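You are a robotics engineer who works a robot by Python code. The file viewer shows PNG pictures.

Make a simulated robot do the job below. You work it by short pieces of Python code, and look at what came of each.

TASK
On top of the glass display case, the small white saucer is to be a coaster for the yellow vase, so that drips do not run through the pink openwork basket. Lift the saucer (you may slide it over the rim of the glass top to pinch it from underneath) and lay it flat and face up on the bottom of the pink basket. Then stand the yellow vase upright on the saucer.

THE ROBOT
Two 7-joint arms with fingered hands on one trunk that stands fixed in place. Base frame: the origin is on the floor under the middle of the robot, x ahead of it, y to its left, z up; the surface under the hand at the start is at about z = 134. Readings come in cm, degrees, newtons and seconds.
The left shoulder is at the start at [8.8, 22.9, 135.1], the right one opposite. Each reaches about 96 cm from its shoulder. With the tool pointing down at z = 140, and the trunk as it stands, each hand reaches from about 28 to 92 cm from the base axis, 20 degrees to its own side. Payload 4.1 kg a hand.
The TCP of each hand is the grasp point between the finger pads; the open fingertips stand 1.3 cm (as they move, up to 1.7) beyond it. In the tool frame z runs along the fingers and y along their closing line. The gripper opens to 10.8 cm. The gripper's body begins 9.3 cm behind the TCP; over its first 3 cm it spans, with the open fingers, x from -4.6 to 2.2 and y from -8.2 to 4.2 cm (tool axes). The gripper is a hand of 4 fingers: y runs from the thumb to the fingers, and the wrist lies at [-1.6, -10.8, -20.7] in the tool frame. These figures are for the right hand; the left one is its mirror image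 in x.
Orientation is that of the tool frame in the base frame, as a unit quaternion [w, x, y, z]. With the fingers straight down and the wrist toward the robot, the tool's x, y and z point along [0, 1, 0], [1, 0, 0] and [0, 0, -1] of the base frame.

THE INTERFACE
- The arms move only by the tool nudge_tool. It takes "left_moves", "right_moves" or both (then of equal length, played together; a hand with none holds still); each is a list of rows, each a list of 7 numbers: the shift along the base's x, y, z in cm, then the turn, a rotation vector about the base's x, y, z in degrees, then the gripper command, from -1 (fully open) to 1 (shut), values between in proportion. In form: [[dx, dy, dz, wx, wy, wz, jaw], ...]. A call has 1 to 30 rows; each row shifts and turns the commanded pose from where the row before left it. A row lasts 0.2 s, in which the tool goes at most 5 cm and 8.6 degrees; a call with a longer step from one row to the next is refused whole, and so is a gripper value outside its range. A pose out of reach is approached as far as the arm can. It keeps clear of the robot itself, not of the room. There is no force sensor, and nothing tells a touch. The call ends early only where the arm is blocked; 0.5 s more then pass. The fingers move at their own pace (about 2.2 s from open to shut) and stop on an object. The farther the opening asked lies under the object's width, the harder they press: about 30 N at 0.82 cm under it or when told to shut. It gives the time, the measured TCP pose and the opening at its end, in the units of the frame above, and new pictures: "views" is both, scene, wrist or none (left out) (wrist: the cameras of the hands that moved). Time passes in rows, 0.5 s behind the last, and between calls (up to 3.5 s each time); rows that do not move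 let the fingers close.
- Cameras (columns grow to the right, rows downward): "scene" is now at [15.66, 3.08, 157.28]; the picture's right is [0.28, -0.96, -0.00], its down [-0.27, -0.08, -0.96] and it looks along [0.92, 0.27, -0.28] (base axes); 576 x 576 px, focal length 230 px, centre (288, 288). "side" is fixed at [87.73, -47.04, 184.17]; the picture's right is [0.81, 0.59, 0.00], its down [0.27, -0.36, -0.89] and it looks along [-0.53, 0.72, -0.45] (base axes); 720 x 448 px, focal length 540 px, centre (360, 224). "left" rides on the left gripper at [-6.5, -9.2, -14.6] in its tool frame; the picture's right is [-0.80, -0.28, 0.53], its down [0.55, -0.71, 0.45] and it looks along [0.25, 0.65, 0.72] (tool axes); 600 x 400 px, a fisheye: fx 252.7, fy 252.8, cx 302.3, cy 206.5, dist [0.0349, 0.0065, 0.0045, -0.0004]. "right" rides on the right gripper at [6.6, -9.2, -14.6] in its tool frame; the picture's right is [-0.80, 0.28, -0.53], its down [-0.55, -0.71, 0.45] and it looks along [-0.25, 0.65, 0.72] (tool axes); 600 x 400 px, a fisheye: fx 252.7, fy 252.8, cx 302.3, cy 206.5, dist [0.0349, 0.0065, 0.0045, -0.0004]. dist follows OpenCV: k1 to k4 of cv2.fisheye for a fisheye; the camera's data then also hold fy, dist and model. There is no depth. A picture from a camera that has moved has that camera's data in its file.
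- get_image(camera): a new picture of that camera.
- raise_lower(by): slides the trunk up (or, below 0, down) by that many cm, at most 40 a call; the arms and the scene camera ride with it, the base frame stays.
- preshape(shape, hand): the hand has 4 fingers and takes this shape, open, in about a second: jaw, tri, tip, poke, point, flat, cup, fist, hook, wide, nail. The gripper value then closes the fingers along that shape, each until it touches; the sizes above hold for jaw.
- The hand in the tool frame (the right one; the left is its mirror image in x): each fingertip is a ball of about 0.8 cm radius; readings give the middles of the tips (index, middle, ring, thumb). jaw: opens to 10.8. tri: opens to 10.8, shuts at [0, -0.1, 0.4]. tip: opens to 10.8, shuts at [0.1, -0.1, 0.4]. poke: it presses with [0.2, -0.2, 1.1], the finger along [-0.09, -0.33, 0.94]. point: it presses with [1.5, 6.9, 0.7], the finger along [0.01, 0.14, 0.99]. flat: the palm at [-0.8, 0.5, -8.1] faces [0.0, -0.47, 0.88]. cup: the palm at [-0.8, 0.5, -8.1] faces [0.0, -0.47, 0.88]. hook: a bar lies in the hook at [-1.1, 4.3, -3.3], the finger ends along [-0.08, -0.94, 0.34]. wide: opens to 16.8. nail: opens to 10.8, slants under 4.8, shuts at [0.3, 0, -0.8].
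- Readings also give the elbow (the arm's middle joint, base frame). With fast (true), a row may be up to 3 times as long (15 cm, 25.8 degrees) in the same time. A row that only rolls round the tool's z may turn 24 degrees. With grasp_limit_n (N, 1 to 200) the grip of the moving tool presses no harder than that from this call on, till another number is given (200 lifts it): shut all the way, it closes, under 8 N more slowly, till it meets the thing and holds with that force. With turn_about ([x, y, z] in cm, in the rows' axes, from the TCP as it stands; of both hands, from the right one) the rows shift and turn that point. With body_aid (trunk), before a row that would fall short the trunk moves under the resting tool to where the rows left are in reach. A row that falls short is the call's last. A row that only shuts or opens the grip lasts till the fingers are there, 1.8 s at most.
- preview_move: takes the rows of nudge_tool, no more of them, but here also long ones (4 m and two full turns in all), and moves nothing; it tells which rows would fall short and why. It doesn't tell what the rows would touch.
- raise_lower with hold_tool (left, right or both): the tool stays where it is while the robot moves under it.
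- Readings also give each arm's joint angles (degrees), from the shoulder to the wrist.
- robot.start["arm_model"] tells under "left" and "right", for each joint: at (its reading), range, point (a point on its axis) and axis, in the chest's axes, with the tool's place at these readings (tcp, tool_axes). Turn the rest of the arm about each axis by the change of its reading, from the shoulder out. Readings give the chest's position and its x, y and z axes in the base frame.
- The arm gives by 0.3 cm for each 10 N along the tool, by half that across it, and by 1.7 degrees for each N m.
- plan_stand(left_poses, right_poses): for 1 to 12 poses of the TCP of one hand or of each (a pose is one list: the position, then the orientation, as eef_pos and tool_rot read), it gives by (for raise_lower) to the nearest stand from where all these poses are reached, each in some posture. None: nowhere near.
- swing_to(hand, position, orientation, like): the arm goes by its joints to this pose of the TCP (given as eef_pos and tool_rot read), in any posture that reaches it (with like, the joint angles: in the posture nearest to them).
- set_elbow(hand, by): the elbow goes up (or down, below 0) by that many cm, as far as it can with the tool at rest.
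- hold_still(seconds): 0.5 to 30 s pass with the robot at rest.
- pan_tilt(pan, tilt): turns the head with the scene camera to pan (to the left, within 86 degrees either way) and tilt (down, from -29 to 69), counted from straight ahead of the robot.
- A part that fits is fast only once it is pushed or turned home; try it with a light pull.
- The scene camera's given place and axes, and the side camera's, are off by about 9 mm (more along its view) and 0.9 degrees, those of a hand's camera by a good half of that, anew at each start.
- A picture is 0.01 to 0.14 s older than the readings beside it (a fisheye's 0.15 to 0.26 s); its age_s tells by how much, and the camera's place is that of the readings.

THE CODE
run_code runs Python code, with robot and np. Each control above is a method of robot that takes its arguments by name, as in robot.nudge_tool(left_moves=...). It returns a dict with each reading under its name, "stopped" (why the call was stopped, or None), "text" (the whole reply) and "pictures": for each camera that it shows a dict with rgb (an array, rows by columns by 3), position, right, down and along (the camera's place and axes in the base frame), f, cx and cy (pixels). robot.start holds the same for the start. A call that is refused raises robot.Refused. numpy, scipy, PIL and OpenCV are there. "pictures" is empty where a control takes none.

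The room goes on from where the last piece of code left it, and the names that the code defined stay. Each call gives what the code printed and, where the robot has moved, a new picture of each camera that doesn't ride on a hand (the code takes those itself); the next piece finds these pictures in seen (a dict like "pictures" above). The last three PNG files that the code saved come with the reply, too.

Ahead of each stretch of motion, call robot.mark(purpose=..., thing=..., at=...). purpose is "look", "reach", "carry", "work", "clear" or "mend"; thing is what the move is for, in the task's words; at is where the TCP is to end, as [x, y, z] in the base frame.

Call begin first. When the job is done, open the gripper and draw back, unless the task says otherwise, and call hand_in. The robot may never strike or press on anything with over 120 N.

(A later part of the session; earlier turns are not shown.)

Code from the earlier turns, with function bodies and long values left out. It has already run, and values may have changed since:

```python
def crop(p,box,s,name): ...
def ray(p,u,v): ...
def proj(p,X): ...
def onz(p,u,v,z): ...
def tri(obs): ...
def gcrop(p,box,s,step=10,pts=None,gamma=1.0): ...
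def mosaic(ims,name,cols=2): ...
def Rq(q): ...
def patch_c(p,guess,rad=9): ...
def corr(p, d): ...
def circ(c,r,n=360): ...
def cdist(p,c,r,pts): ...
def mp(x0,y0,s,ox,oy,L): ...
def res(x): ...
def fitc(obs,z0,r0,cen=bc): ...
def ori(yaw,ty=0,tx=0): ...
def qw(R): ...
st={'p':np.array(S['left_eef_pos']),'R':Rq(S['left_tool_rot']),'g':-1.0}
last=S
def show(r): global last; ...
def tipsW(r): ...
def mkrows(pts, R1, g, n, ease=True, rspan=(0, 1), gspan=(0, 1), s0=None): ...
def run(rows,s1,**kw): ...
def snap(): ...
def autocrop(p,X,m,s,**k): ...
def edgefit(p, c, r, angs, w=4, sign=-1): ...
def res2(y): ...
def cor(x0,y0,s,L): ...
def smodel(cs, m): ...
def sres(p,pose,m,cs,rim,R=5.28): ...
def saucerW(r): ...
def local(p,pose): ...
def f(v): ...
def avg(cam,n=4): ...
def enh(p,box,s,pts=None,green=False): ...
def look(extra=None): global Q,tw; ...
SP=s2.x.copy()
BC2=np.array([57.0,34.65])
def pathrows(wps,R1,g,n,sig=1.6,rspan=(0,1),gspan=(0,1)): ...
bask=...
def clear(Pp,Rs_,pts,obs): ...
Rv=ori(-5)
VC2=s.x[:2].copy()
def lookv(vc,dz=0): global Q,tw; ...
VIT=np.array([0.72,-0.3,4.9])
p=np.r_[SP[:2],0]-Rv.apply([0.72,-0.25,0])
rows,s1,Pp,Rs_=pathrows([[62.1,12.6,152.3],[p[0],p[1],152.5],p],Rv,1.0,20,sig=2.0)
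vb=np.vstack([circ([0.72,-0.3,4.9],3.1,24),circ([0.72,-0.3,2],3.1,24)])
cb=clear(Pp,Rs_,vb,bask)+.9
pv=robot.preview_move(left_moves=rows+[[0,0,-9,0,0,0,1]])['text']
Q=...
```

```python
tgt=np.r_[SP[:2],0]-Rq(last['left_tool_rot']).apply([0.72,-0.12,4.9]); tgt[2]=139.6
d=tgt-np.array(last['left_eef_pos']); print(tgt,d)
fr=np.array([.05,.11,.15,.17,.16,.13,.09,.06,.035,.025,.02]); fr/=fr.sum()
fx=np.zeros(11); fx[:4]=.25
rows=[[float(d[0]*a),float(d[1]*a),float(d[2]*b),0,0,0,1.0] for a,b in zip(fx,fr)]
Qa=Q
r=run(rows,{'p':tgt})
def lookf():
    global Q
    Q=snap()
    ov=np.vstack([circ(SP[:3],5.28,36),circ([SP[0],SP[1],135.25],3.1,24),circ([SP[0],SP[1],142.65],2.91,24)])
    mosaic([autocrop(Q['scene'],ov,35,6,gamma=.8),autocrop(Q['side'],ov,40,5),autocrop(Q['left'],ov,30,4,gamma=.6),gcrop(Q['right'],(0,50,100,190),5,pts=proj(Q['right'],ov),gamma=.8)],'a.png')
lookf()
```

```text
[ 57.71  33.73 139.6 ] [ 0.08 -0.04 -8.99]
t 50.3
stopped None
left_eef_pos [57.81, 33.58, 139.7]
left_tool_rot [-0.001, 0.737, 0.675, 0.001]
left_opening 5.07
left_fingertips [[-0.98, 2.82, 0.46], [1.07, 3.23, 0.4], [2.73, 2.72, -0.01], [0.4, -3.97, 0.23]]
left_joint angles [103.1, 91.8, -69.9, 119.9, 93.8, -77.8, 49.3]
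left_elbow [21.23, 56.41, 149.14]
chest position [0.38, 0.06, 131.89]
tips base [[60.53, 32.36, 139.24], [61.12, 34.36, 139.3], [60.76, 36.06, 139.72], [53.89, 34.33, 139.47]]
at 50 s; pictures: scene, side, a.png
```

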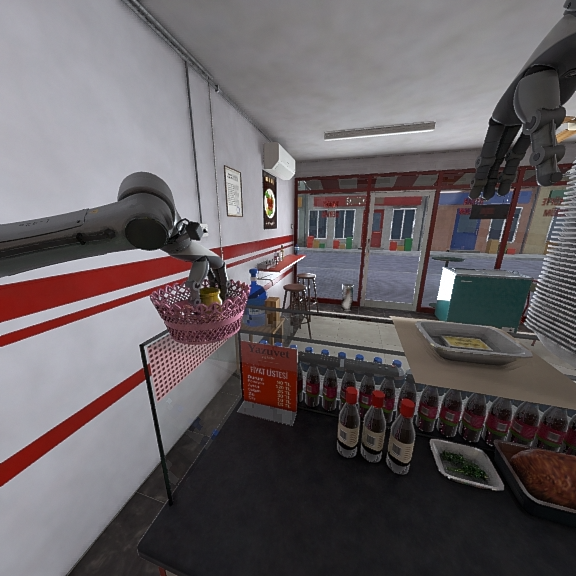

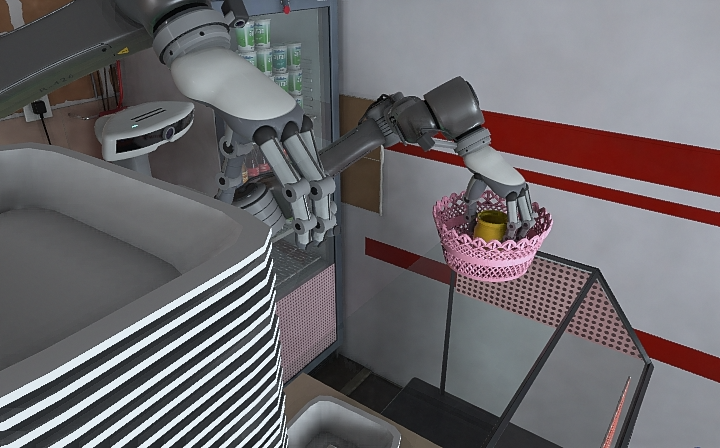

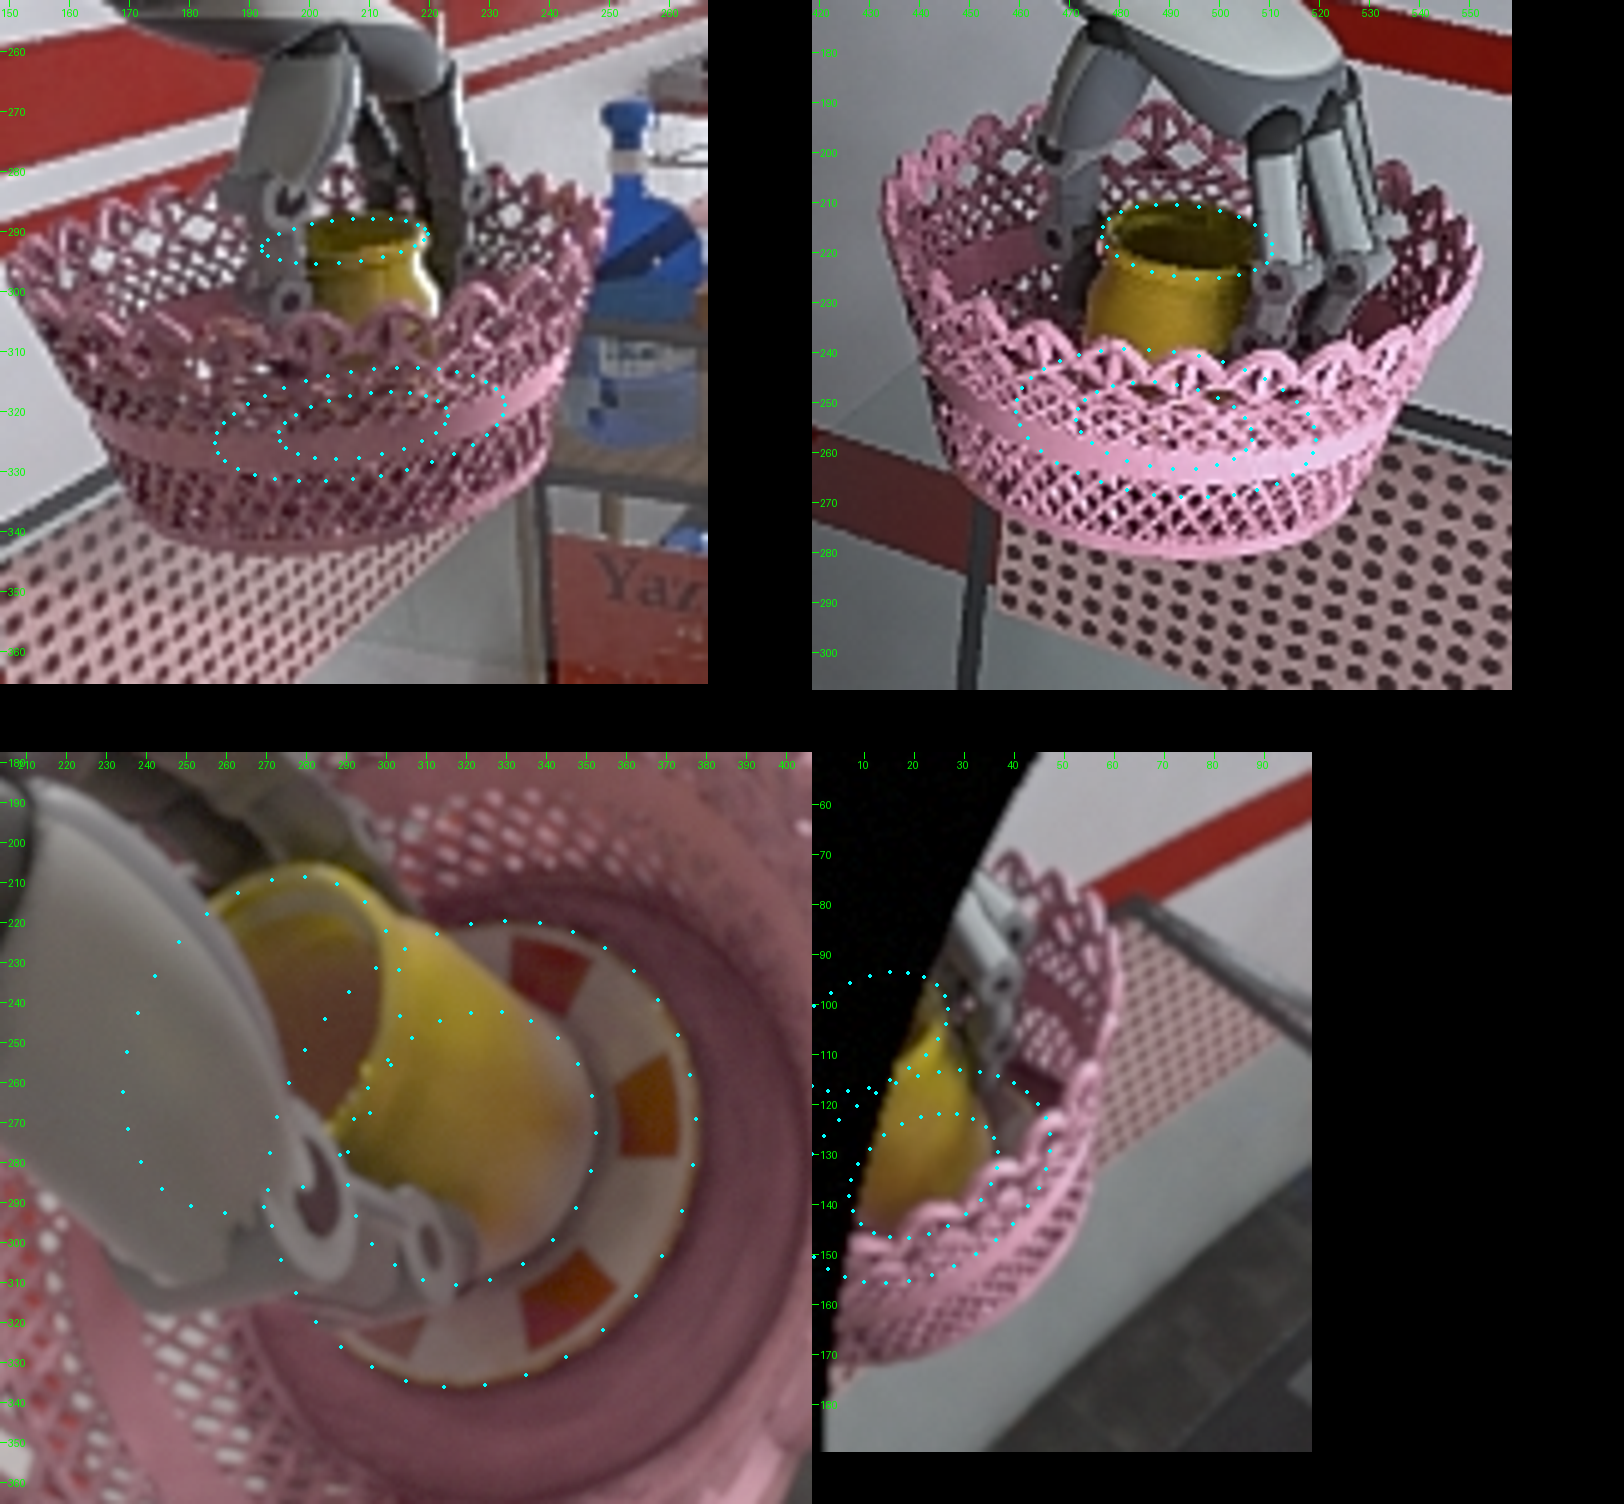

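```python
r=run([[0,0,-0.15,0,0,0,1.0],[0,0,-0.13,0,0,0,1.0]],{})
if r['left_eef_pos'][2]<139.48:
    print('still free?'); 
else:
    robot.mark(purpose='clear',thing='yellow vase',at=[52.0,34.0,156.0])
    r=run([[0,0,0,0,0,0,-0.08],[0,0,0,0,0,0,-0.08]],{'g':-0.08})
lookf()
```

```text
t 51.2
stopped None
left_eef_pos [57.76, 33.63, 139.49]
left_tool_rot [-0.001, 0.737, 0.675, 0.002]
left_opening 5.03
left_fingertips [[-0.91, 2.7, 0.39], [1.07, 3.23, 0.4], [2.73, 2.72, -0.01], [0.4, -3.97, 0.23]]
left_joint angles [102.8, 91.8, -69.9, 120.0, 93.5, -77.5, 49.4]
left_elbow [21.69, 56.34, 148.85]
chest position [0.37, 0.02, 131.9]
tips base [[60.37, 32.49, 139.1], [61.07, 34.41, 139.1], [60.71, 36.11, 139.52], [53.84, 34.38, 139.26]]
t 52.9
stopped None
left_eef_pos [57.7, 33.52, 139.48]
left_tool_rot [-0.001, 0.737, 0.675, 0.001]
left_opening 9.24
left_fingertips [[-0.83, 5.17, 0.5], [0.92, 5.3, 0.4], [2.71, 5.34, -0.05], [0.65, -5.39, 0.37]]
left_joint angles [102.7, 91.9, -70.0, 120.2, 93.4, -77.5, 49.6]
left_elbow [21.52, 56.45, 148.56]
chest position [0.42, 0.03, 131.9]
tips base [[62.78, 32.24, 138.98], [63.06, 33.97, 139.08], [63.26, 35.75, 139.54], [52.39, 34.64, 139.11]]
at 53 s; pictures: scene, side, a.png
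```

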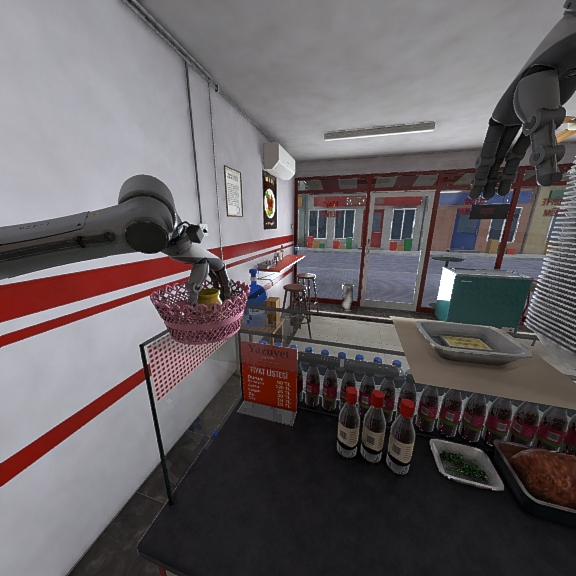

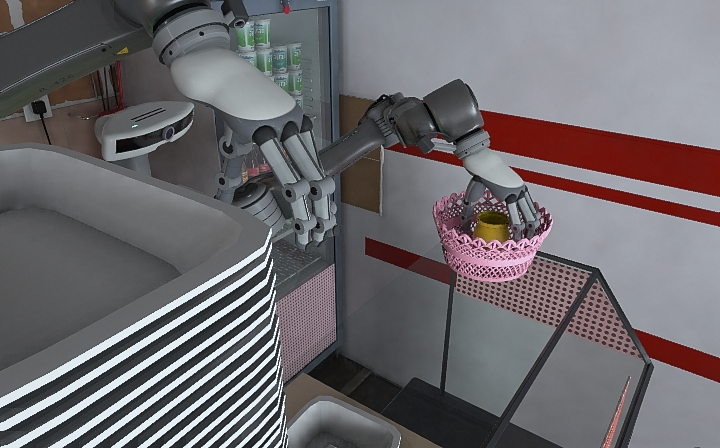

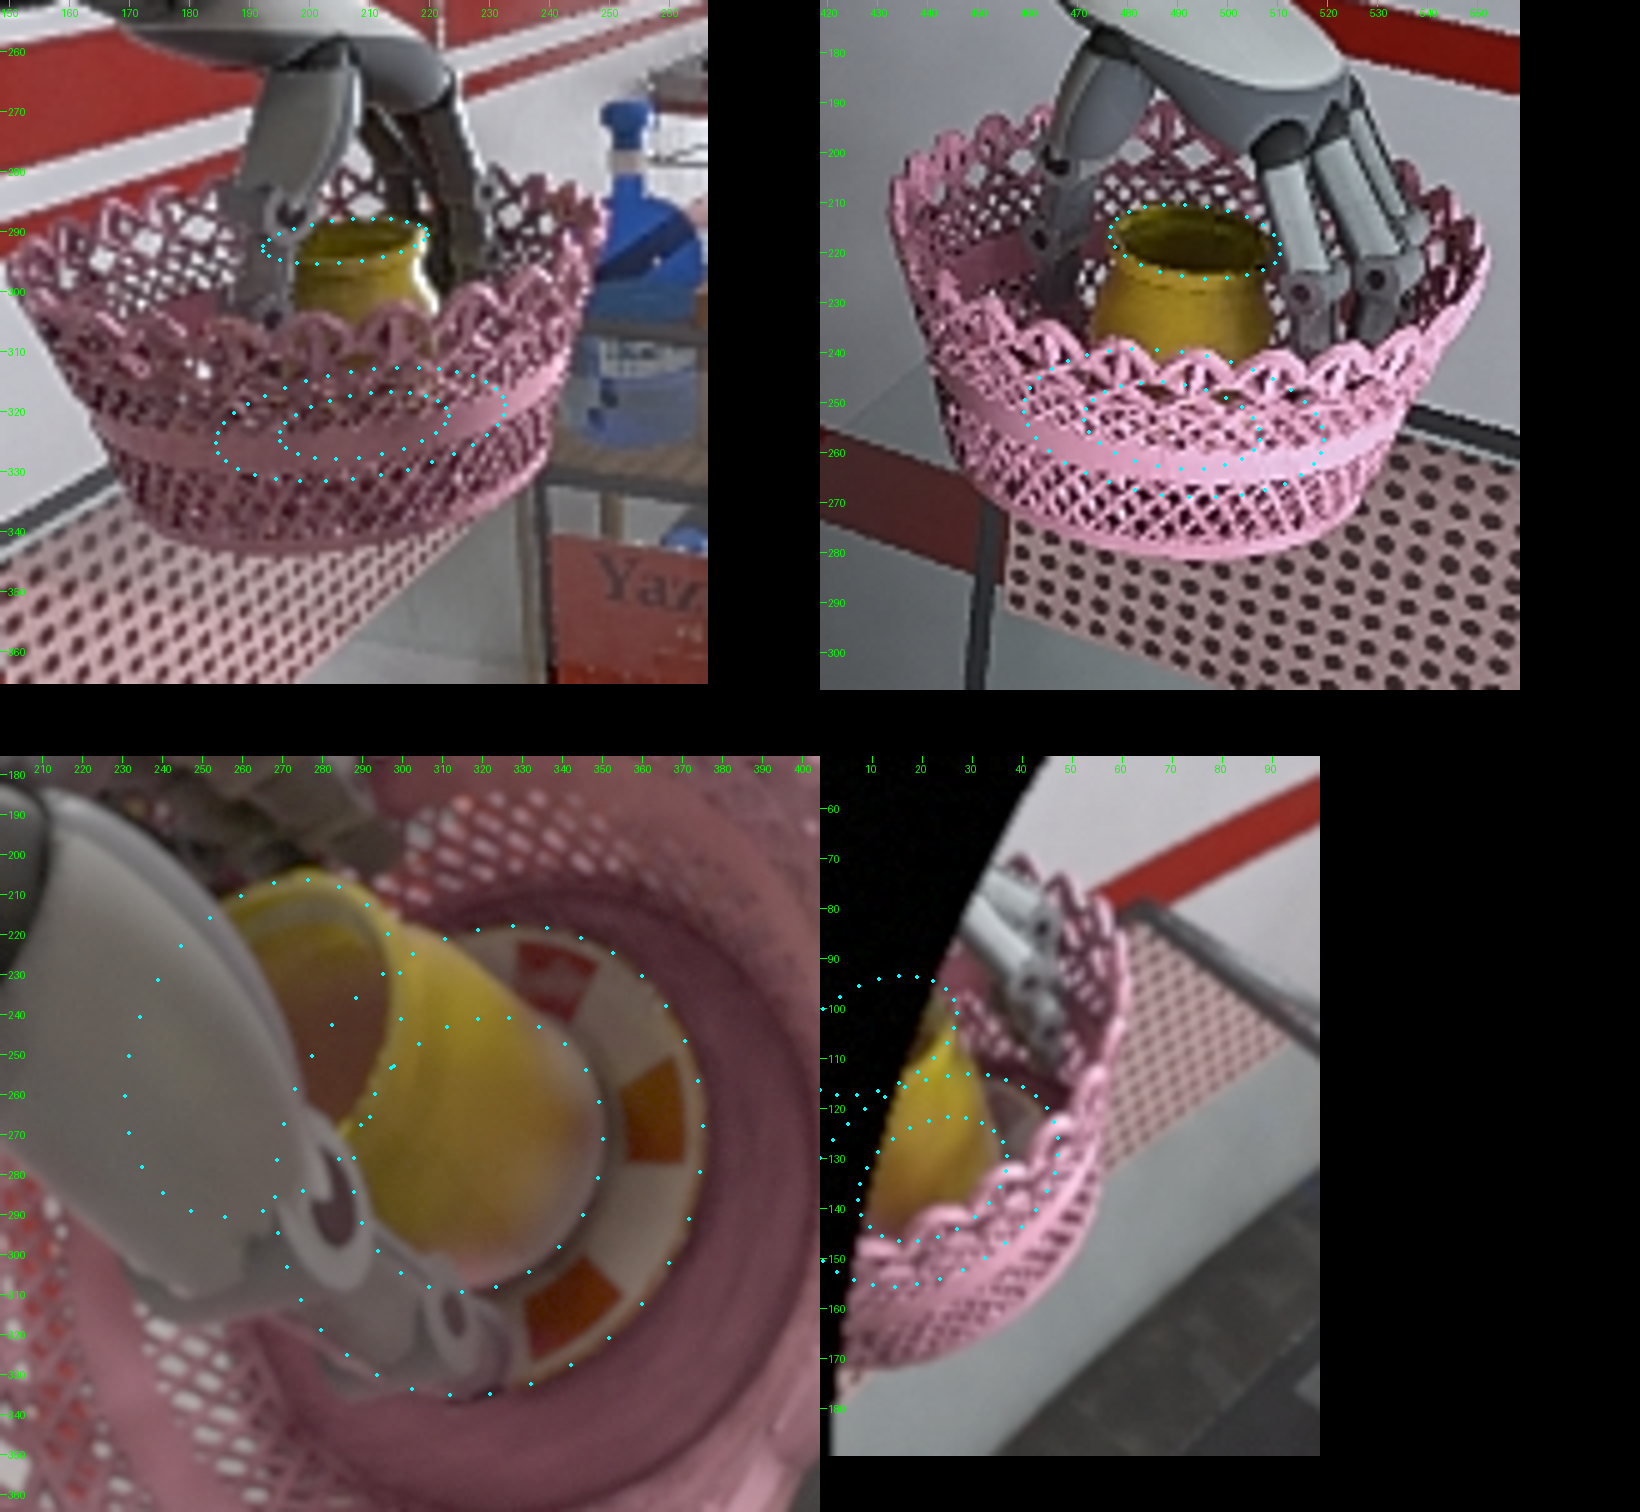

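```python
st['p']=np.array(last['left_eef_pos']); st['R']=Rq(last['left_tool_rot'])
p=np.array([53.0,35.5,158.0])
rows,s1,Pp,Rs_=pathrows([[st['p'][0],st['p'][1],151],p],st['R'],-0.08,15,sig=1.8)
for r_,pp_ in zip(rows,Pp[:-1]):
    if pp_[2]>149.5: r_[6]=-1.0
s1['g']=-1.0
print(np.round(Pp,1).tolist()); pv=robot.preview_move(left_moves=rows)['text']; print(pv)
if 'every row is in reach' in pv:
    robot.mark(purpose='clear',thing='yellow vase',at=[float(v) for v in p])
    r=run(rows,s1)
    lookf()
```

```text
[[57.7, 33.5, 139.5], [57.7, 33.5, 140.0], [57.7, 33.5, 140.8], [57.7, 33.5, 141.9], [57.7, 33.5, 143.3], [57.7, 33.5, 144.9], [57.7, 33.5, 146.7], [57.7, 33.5, 148.5], [57.4, 33.6, 150.4], [56.8, 33.9, 152.1], [55.9, 34.3, 153.6], [55.1, 34.6, 154.9], [54.3, 34.9, 156.0], [53.7, 35.2, 156.9], [53.3, 35.4, 157.6], [53.0, 35.5, 158.0]]
every row is in reach
left fingertips at the last pose, as now bent (base frame): [[58.2, 34.4, 157.5], [58.4, 36.2, 157.6], [58.7, 37.8, 158.0], [47.8, 36.7, 157.7]]
t 56.2
stopped None
left_eef_pos [53.12, 35.54, 158.0]
left_tool_rot [-0.001, 0.737, 0.675, 0.001]
left_opening 16.78
left_fingertips [[-0.81, 9.14, -1.84], [0.9, 9.09, -1.9], [2.83, 9.2, -2.22], [0.97, -8.99, -1.62]]
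left_joint angles [121.5, 85.4, -64.4, 98.1, 104.4, -100.4, 39.5]
left_elbow [22.38, 52.76, 154.91]
chest position [0.4, 0.02, 131.86]
tips base [[62.15, 33.93, 159.84], [62.25, 35.63, 159.9], [62.53, 37.55, 160.23], [44.25, 37.29, 159.62]]
at 56 s; pictures: scene, side, a.png
```

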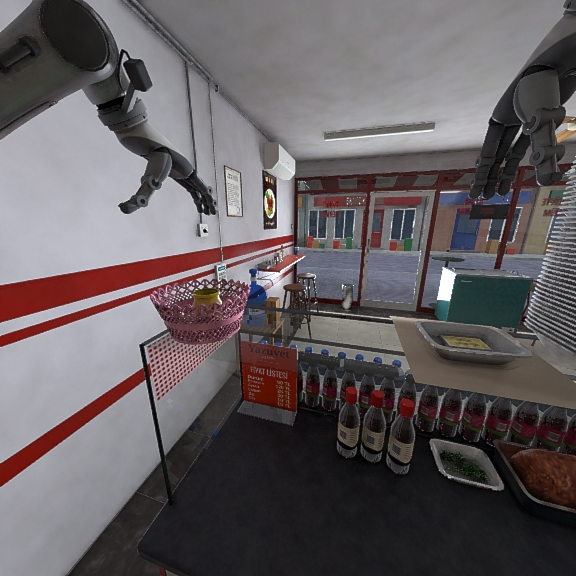

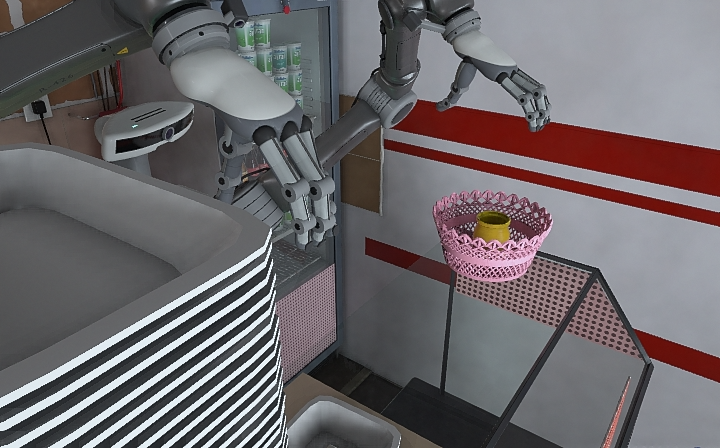

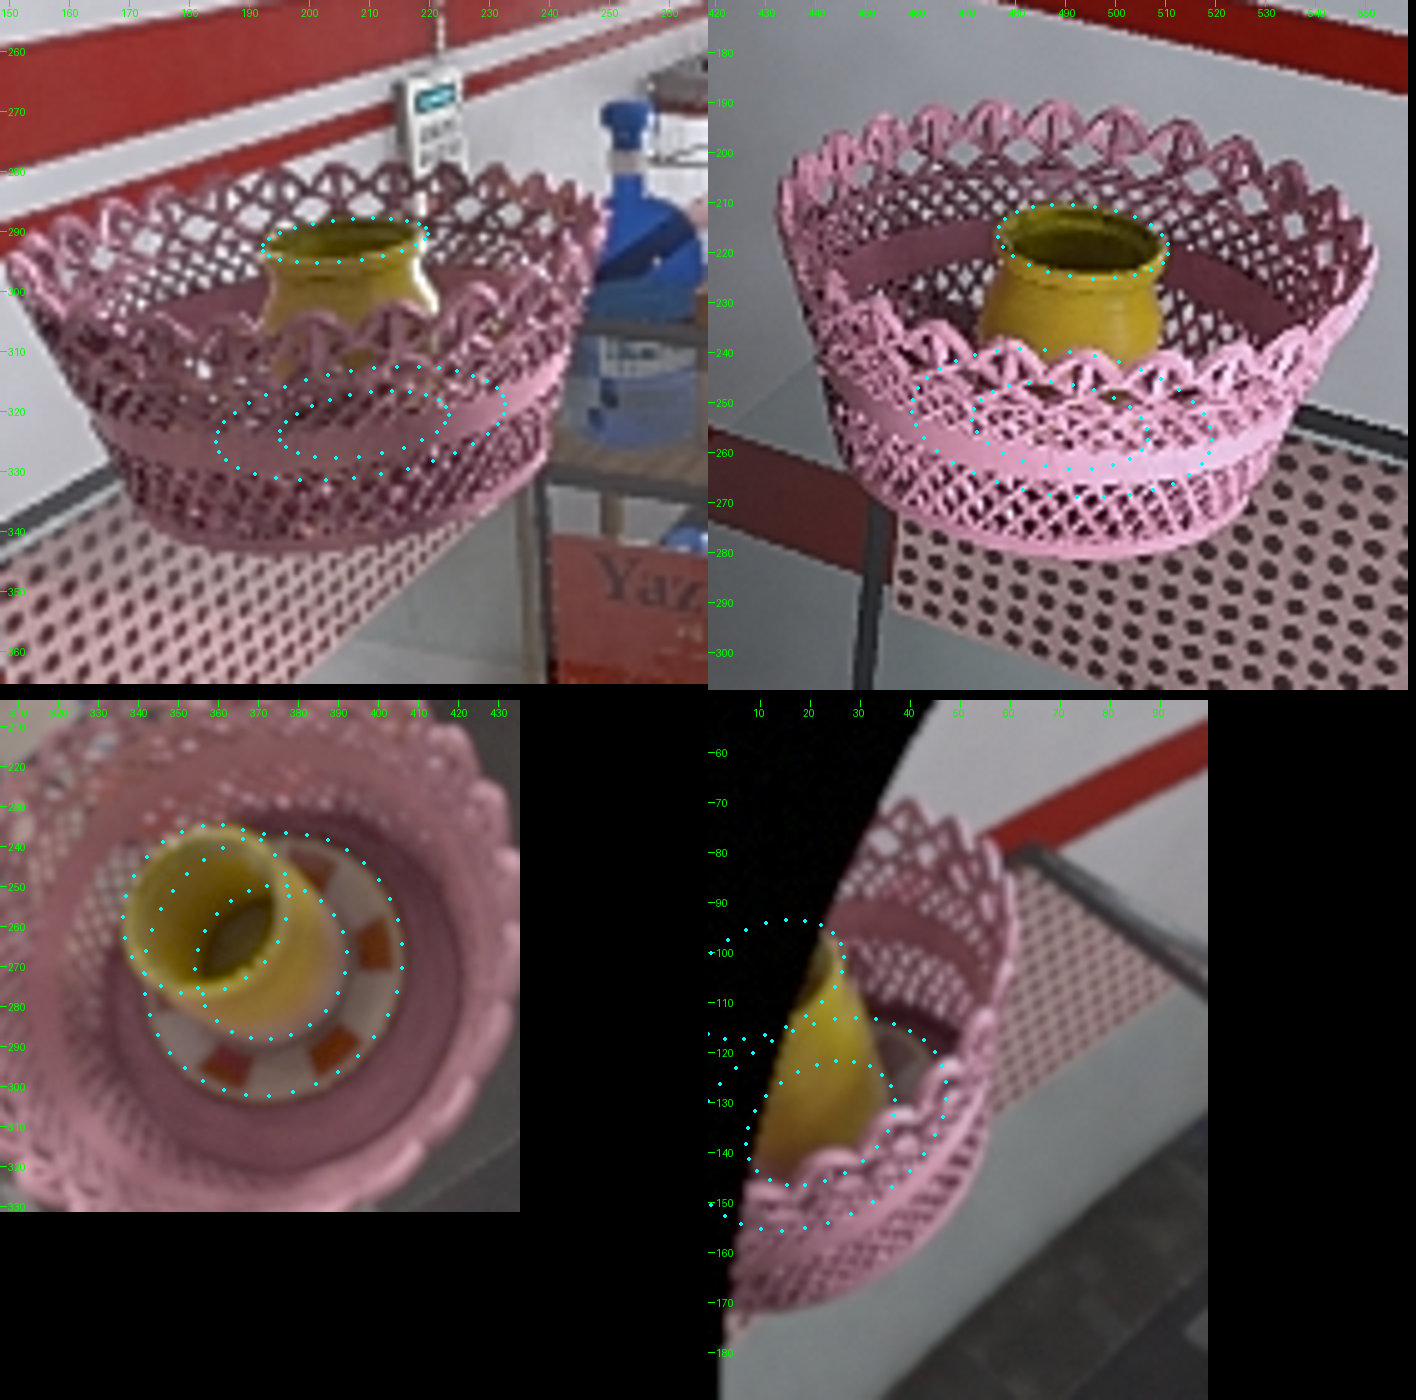

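Request:
hand_in()

```text
Handed in.
```

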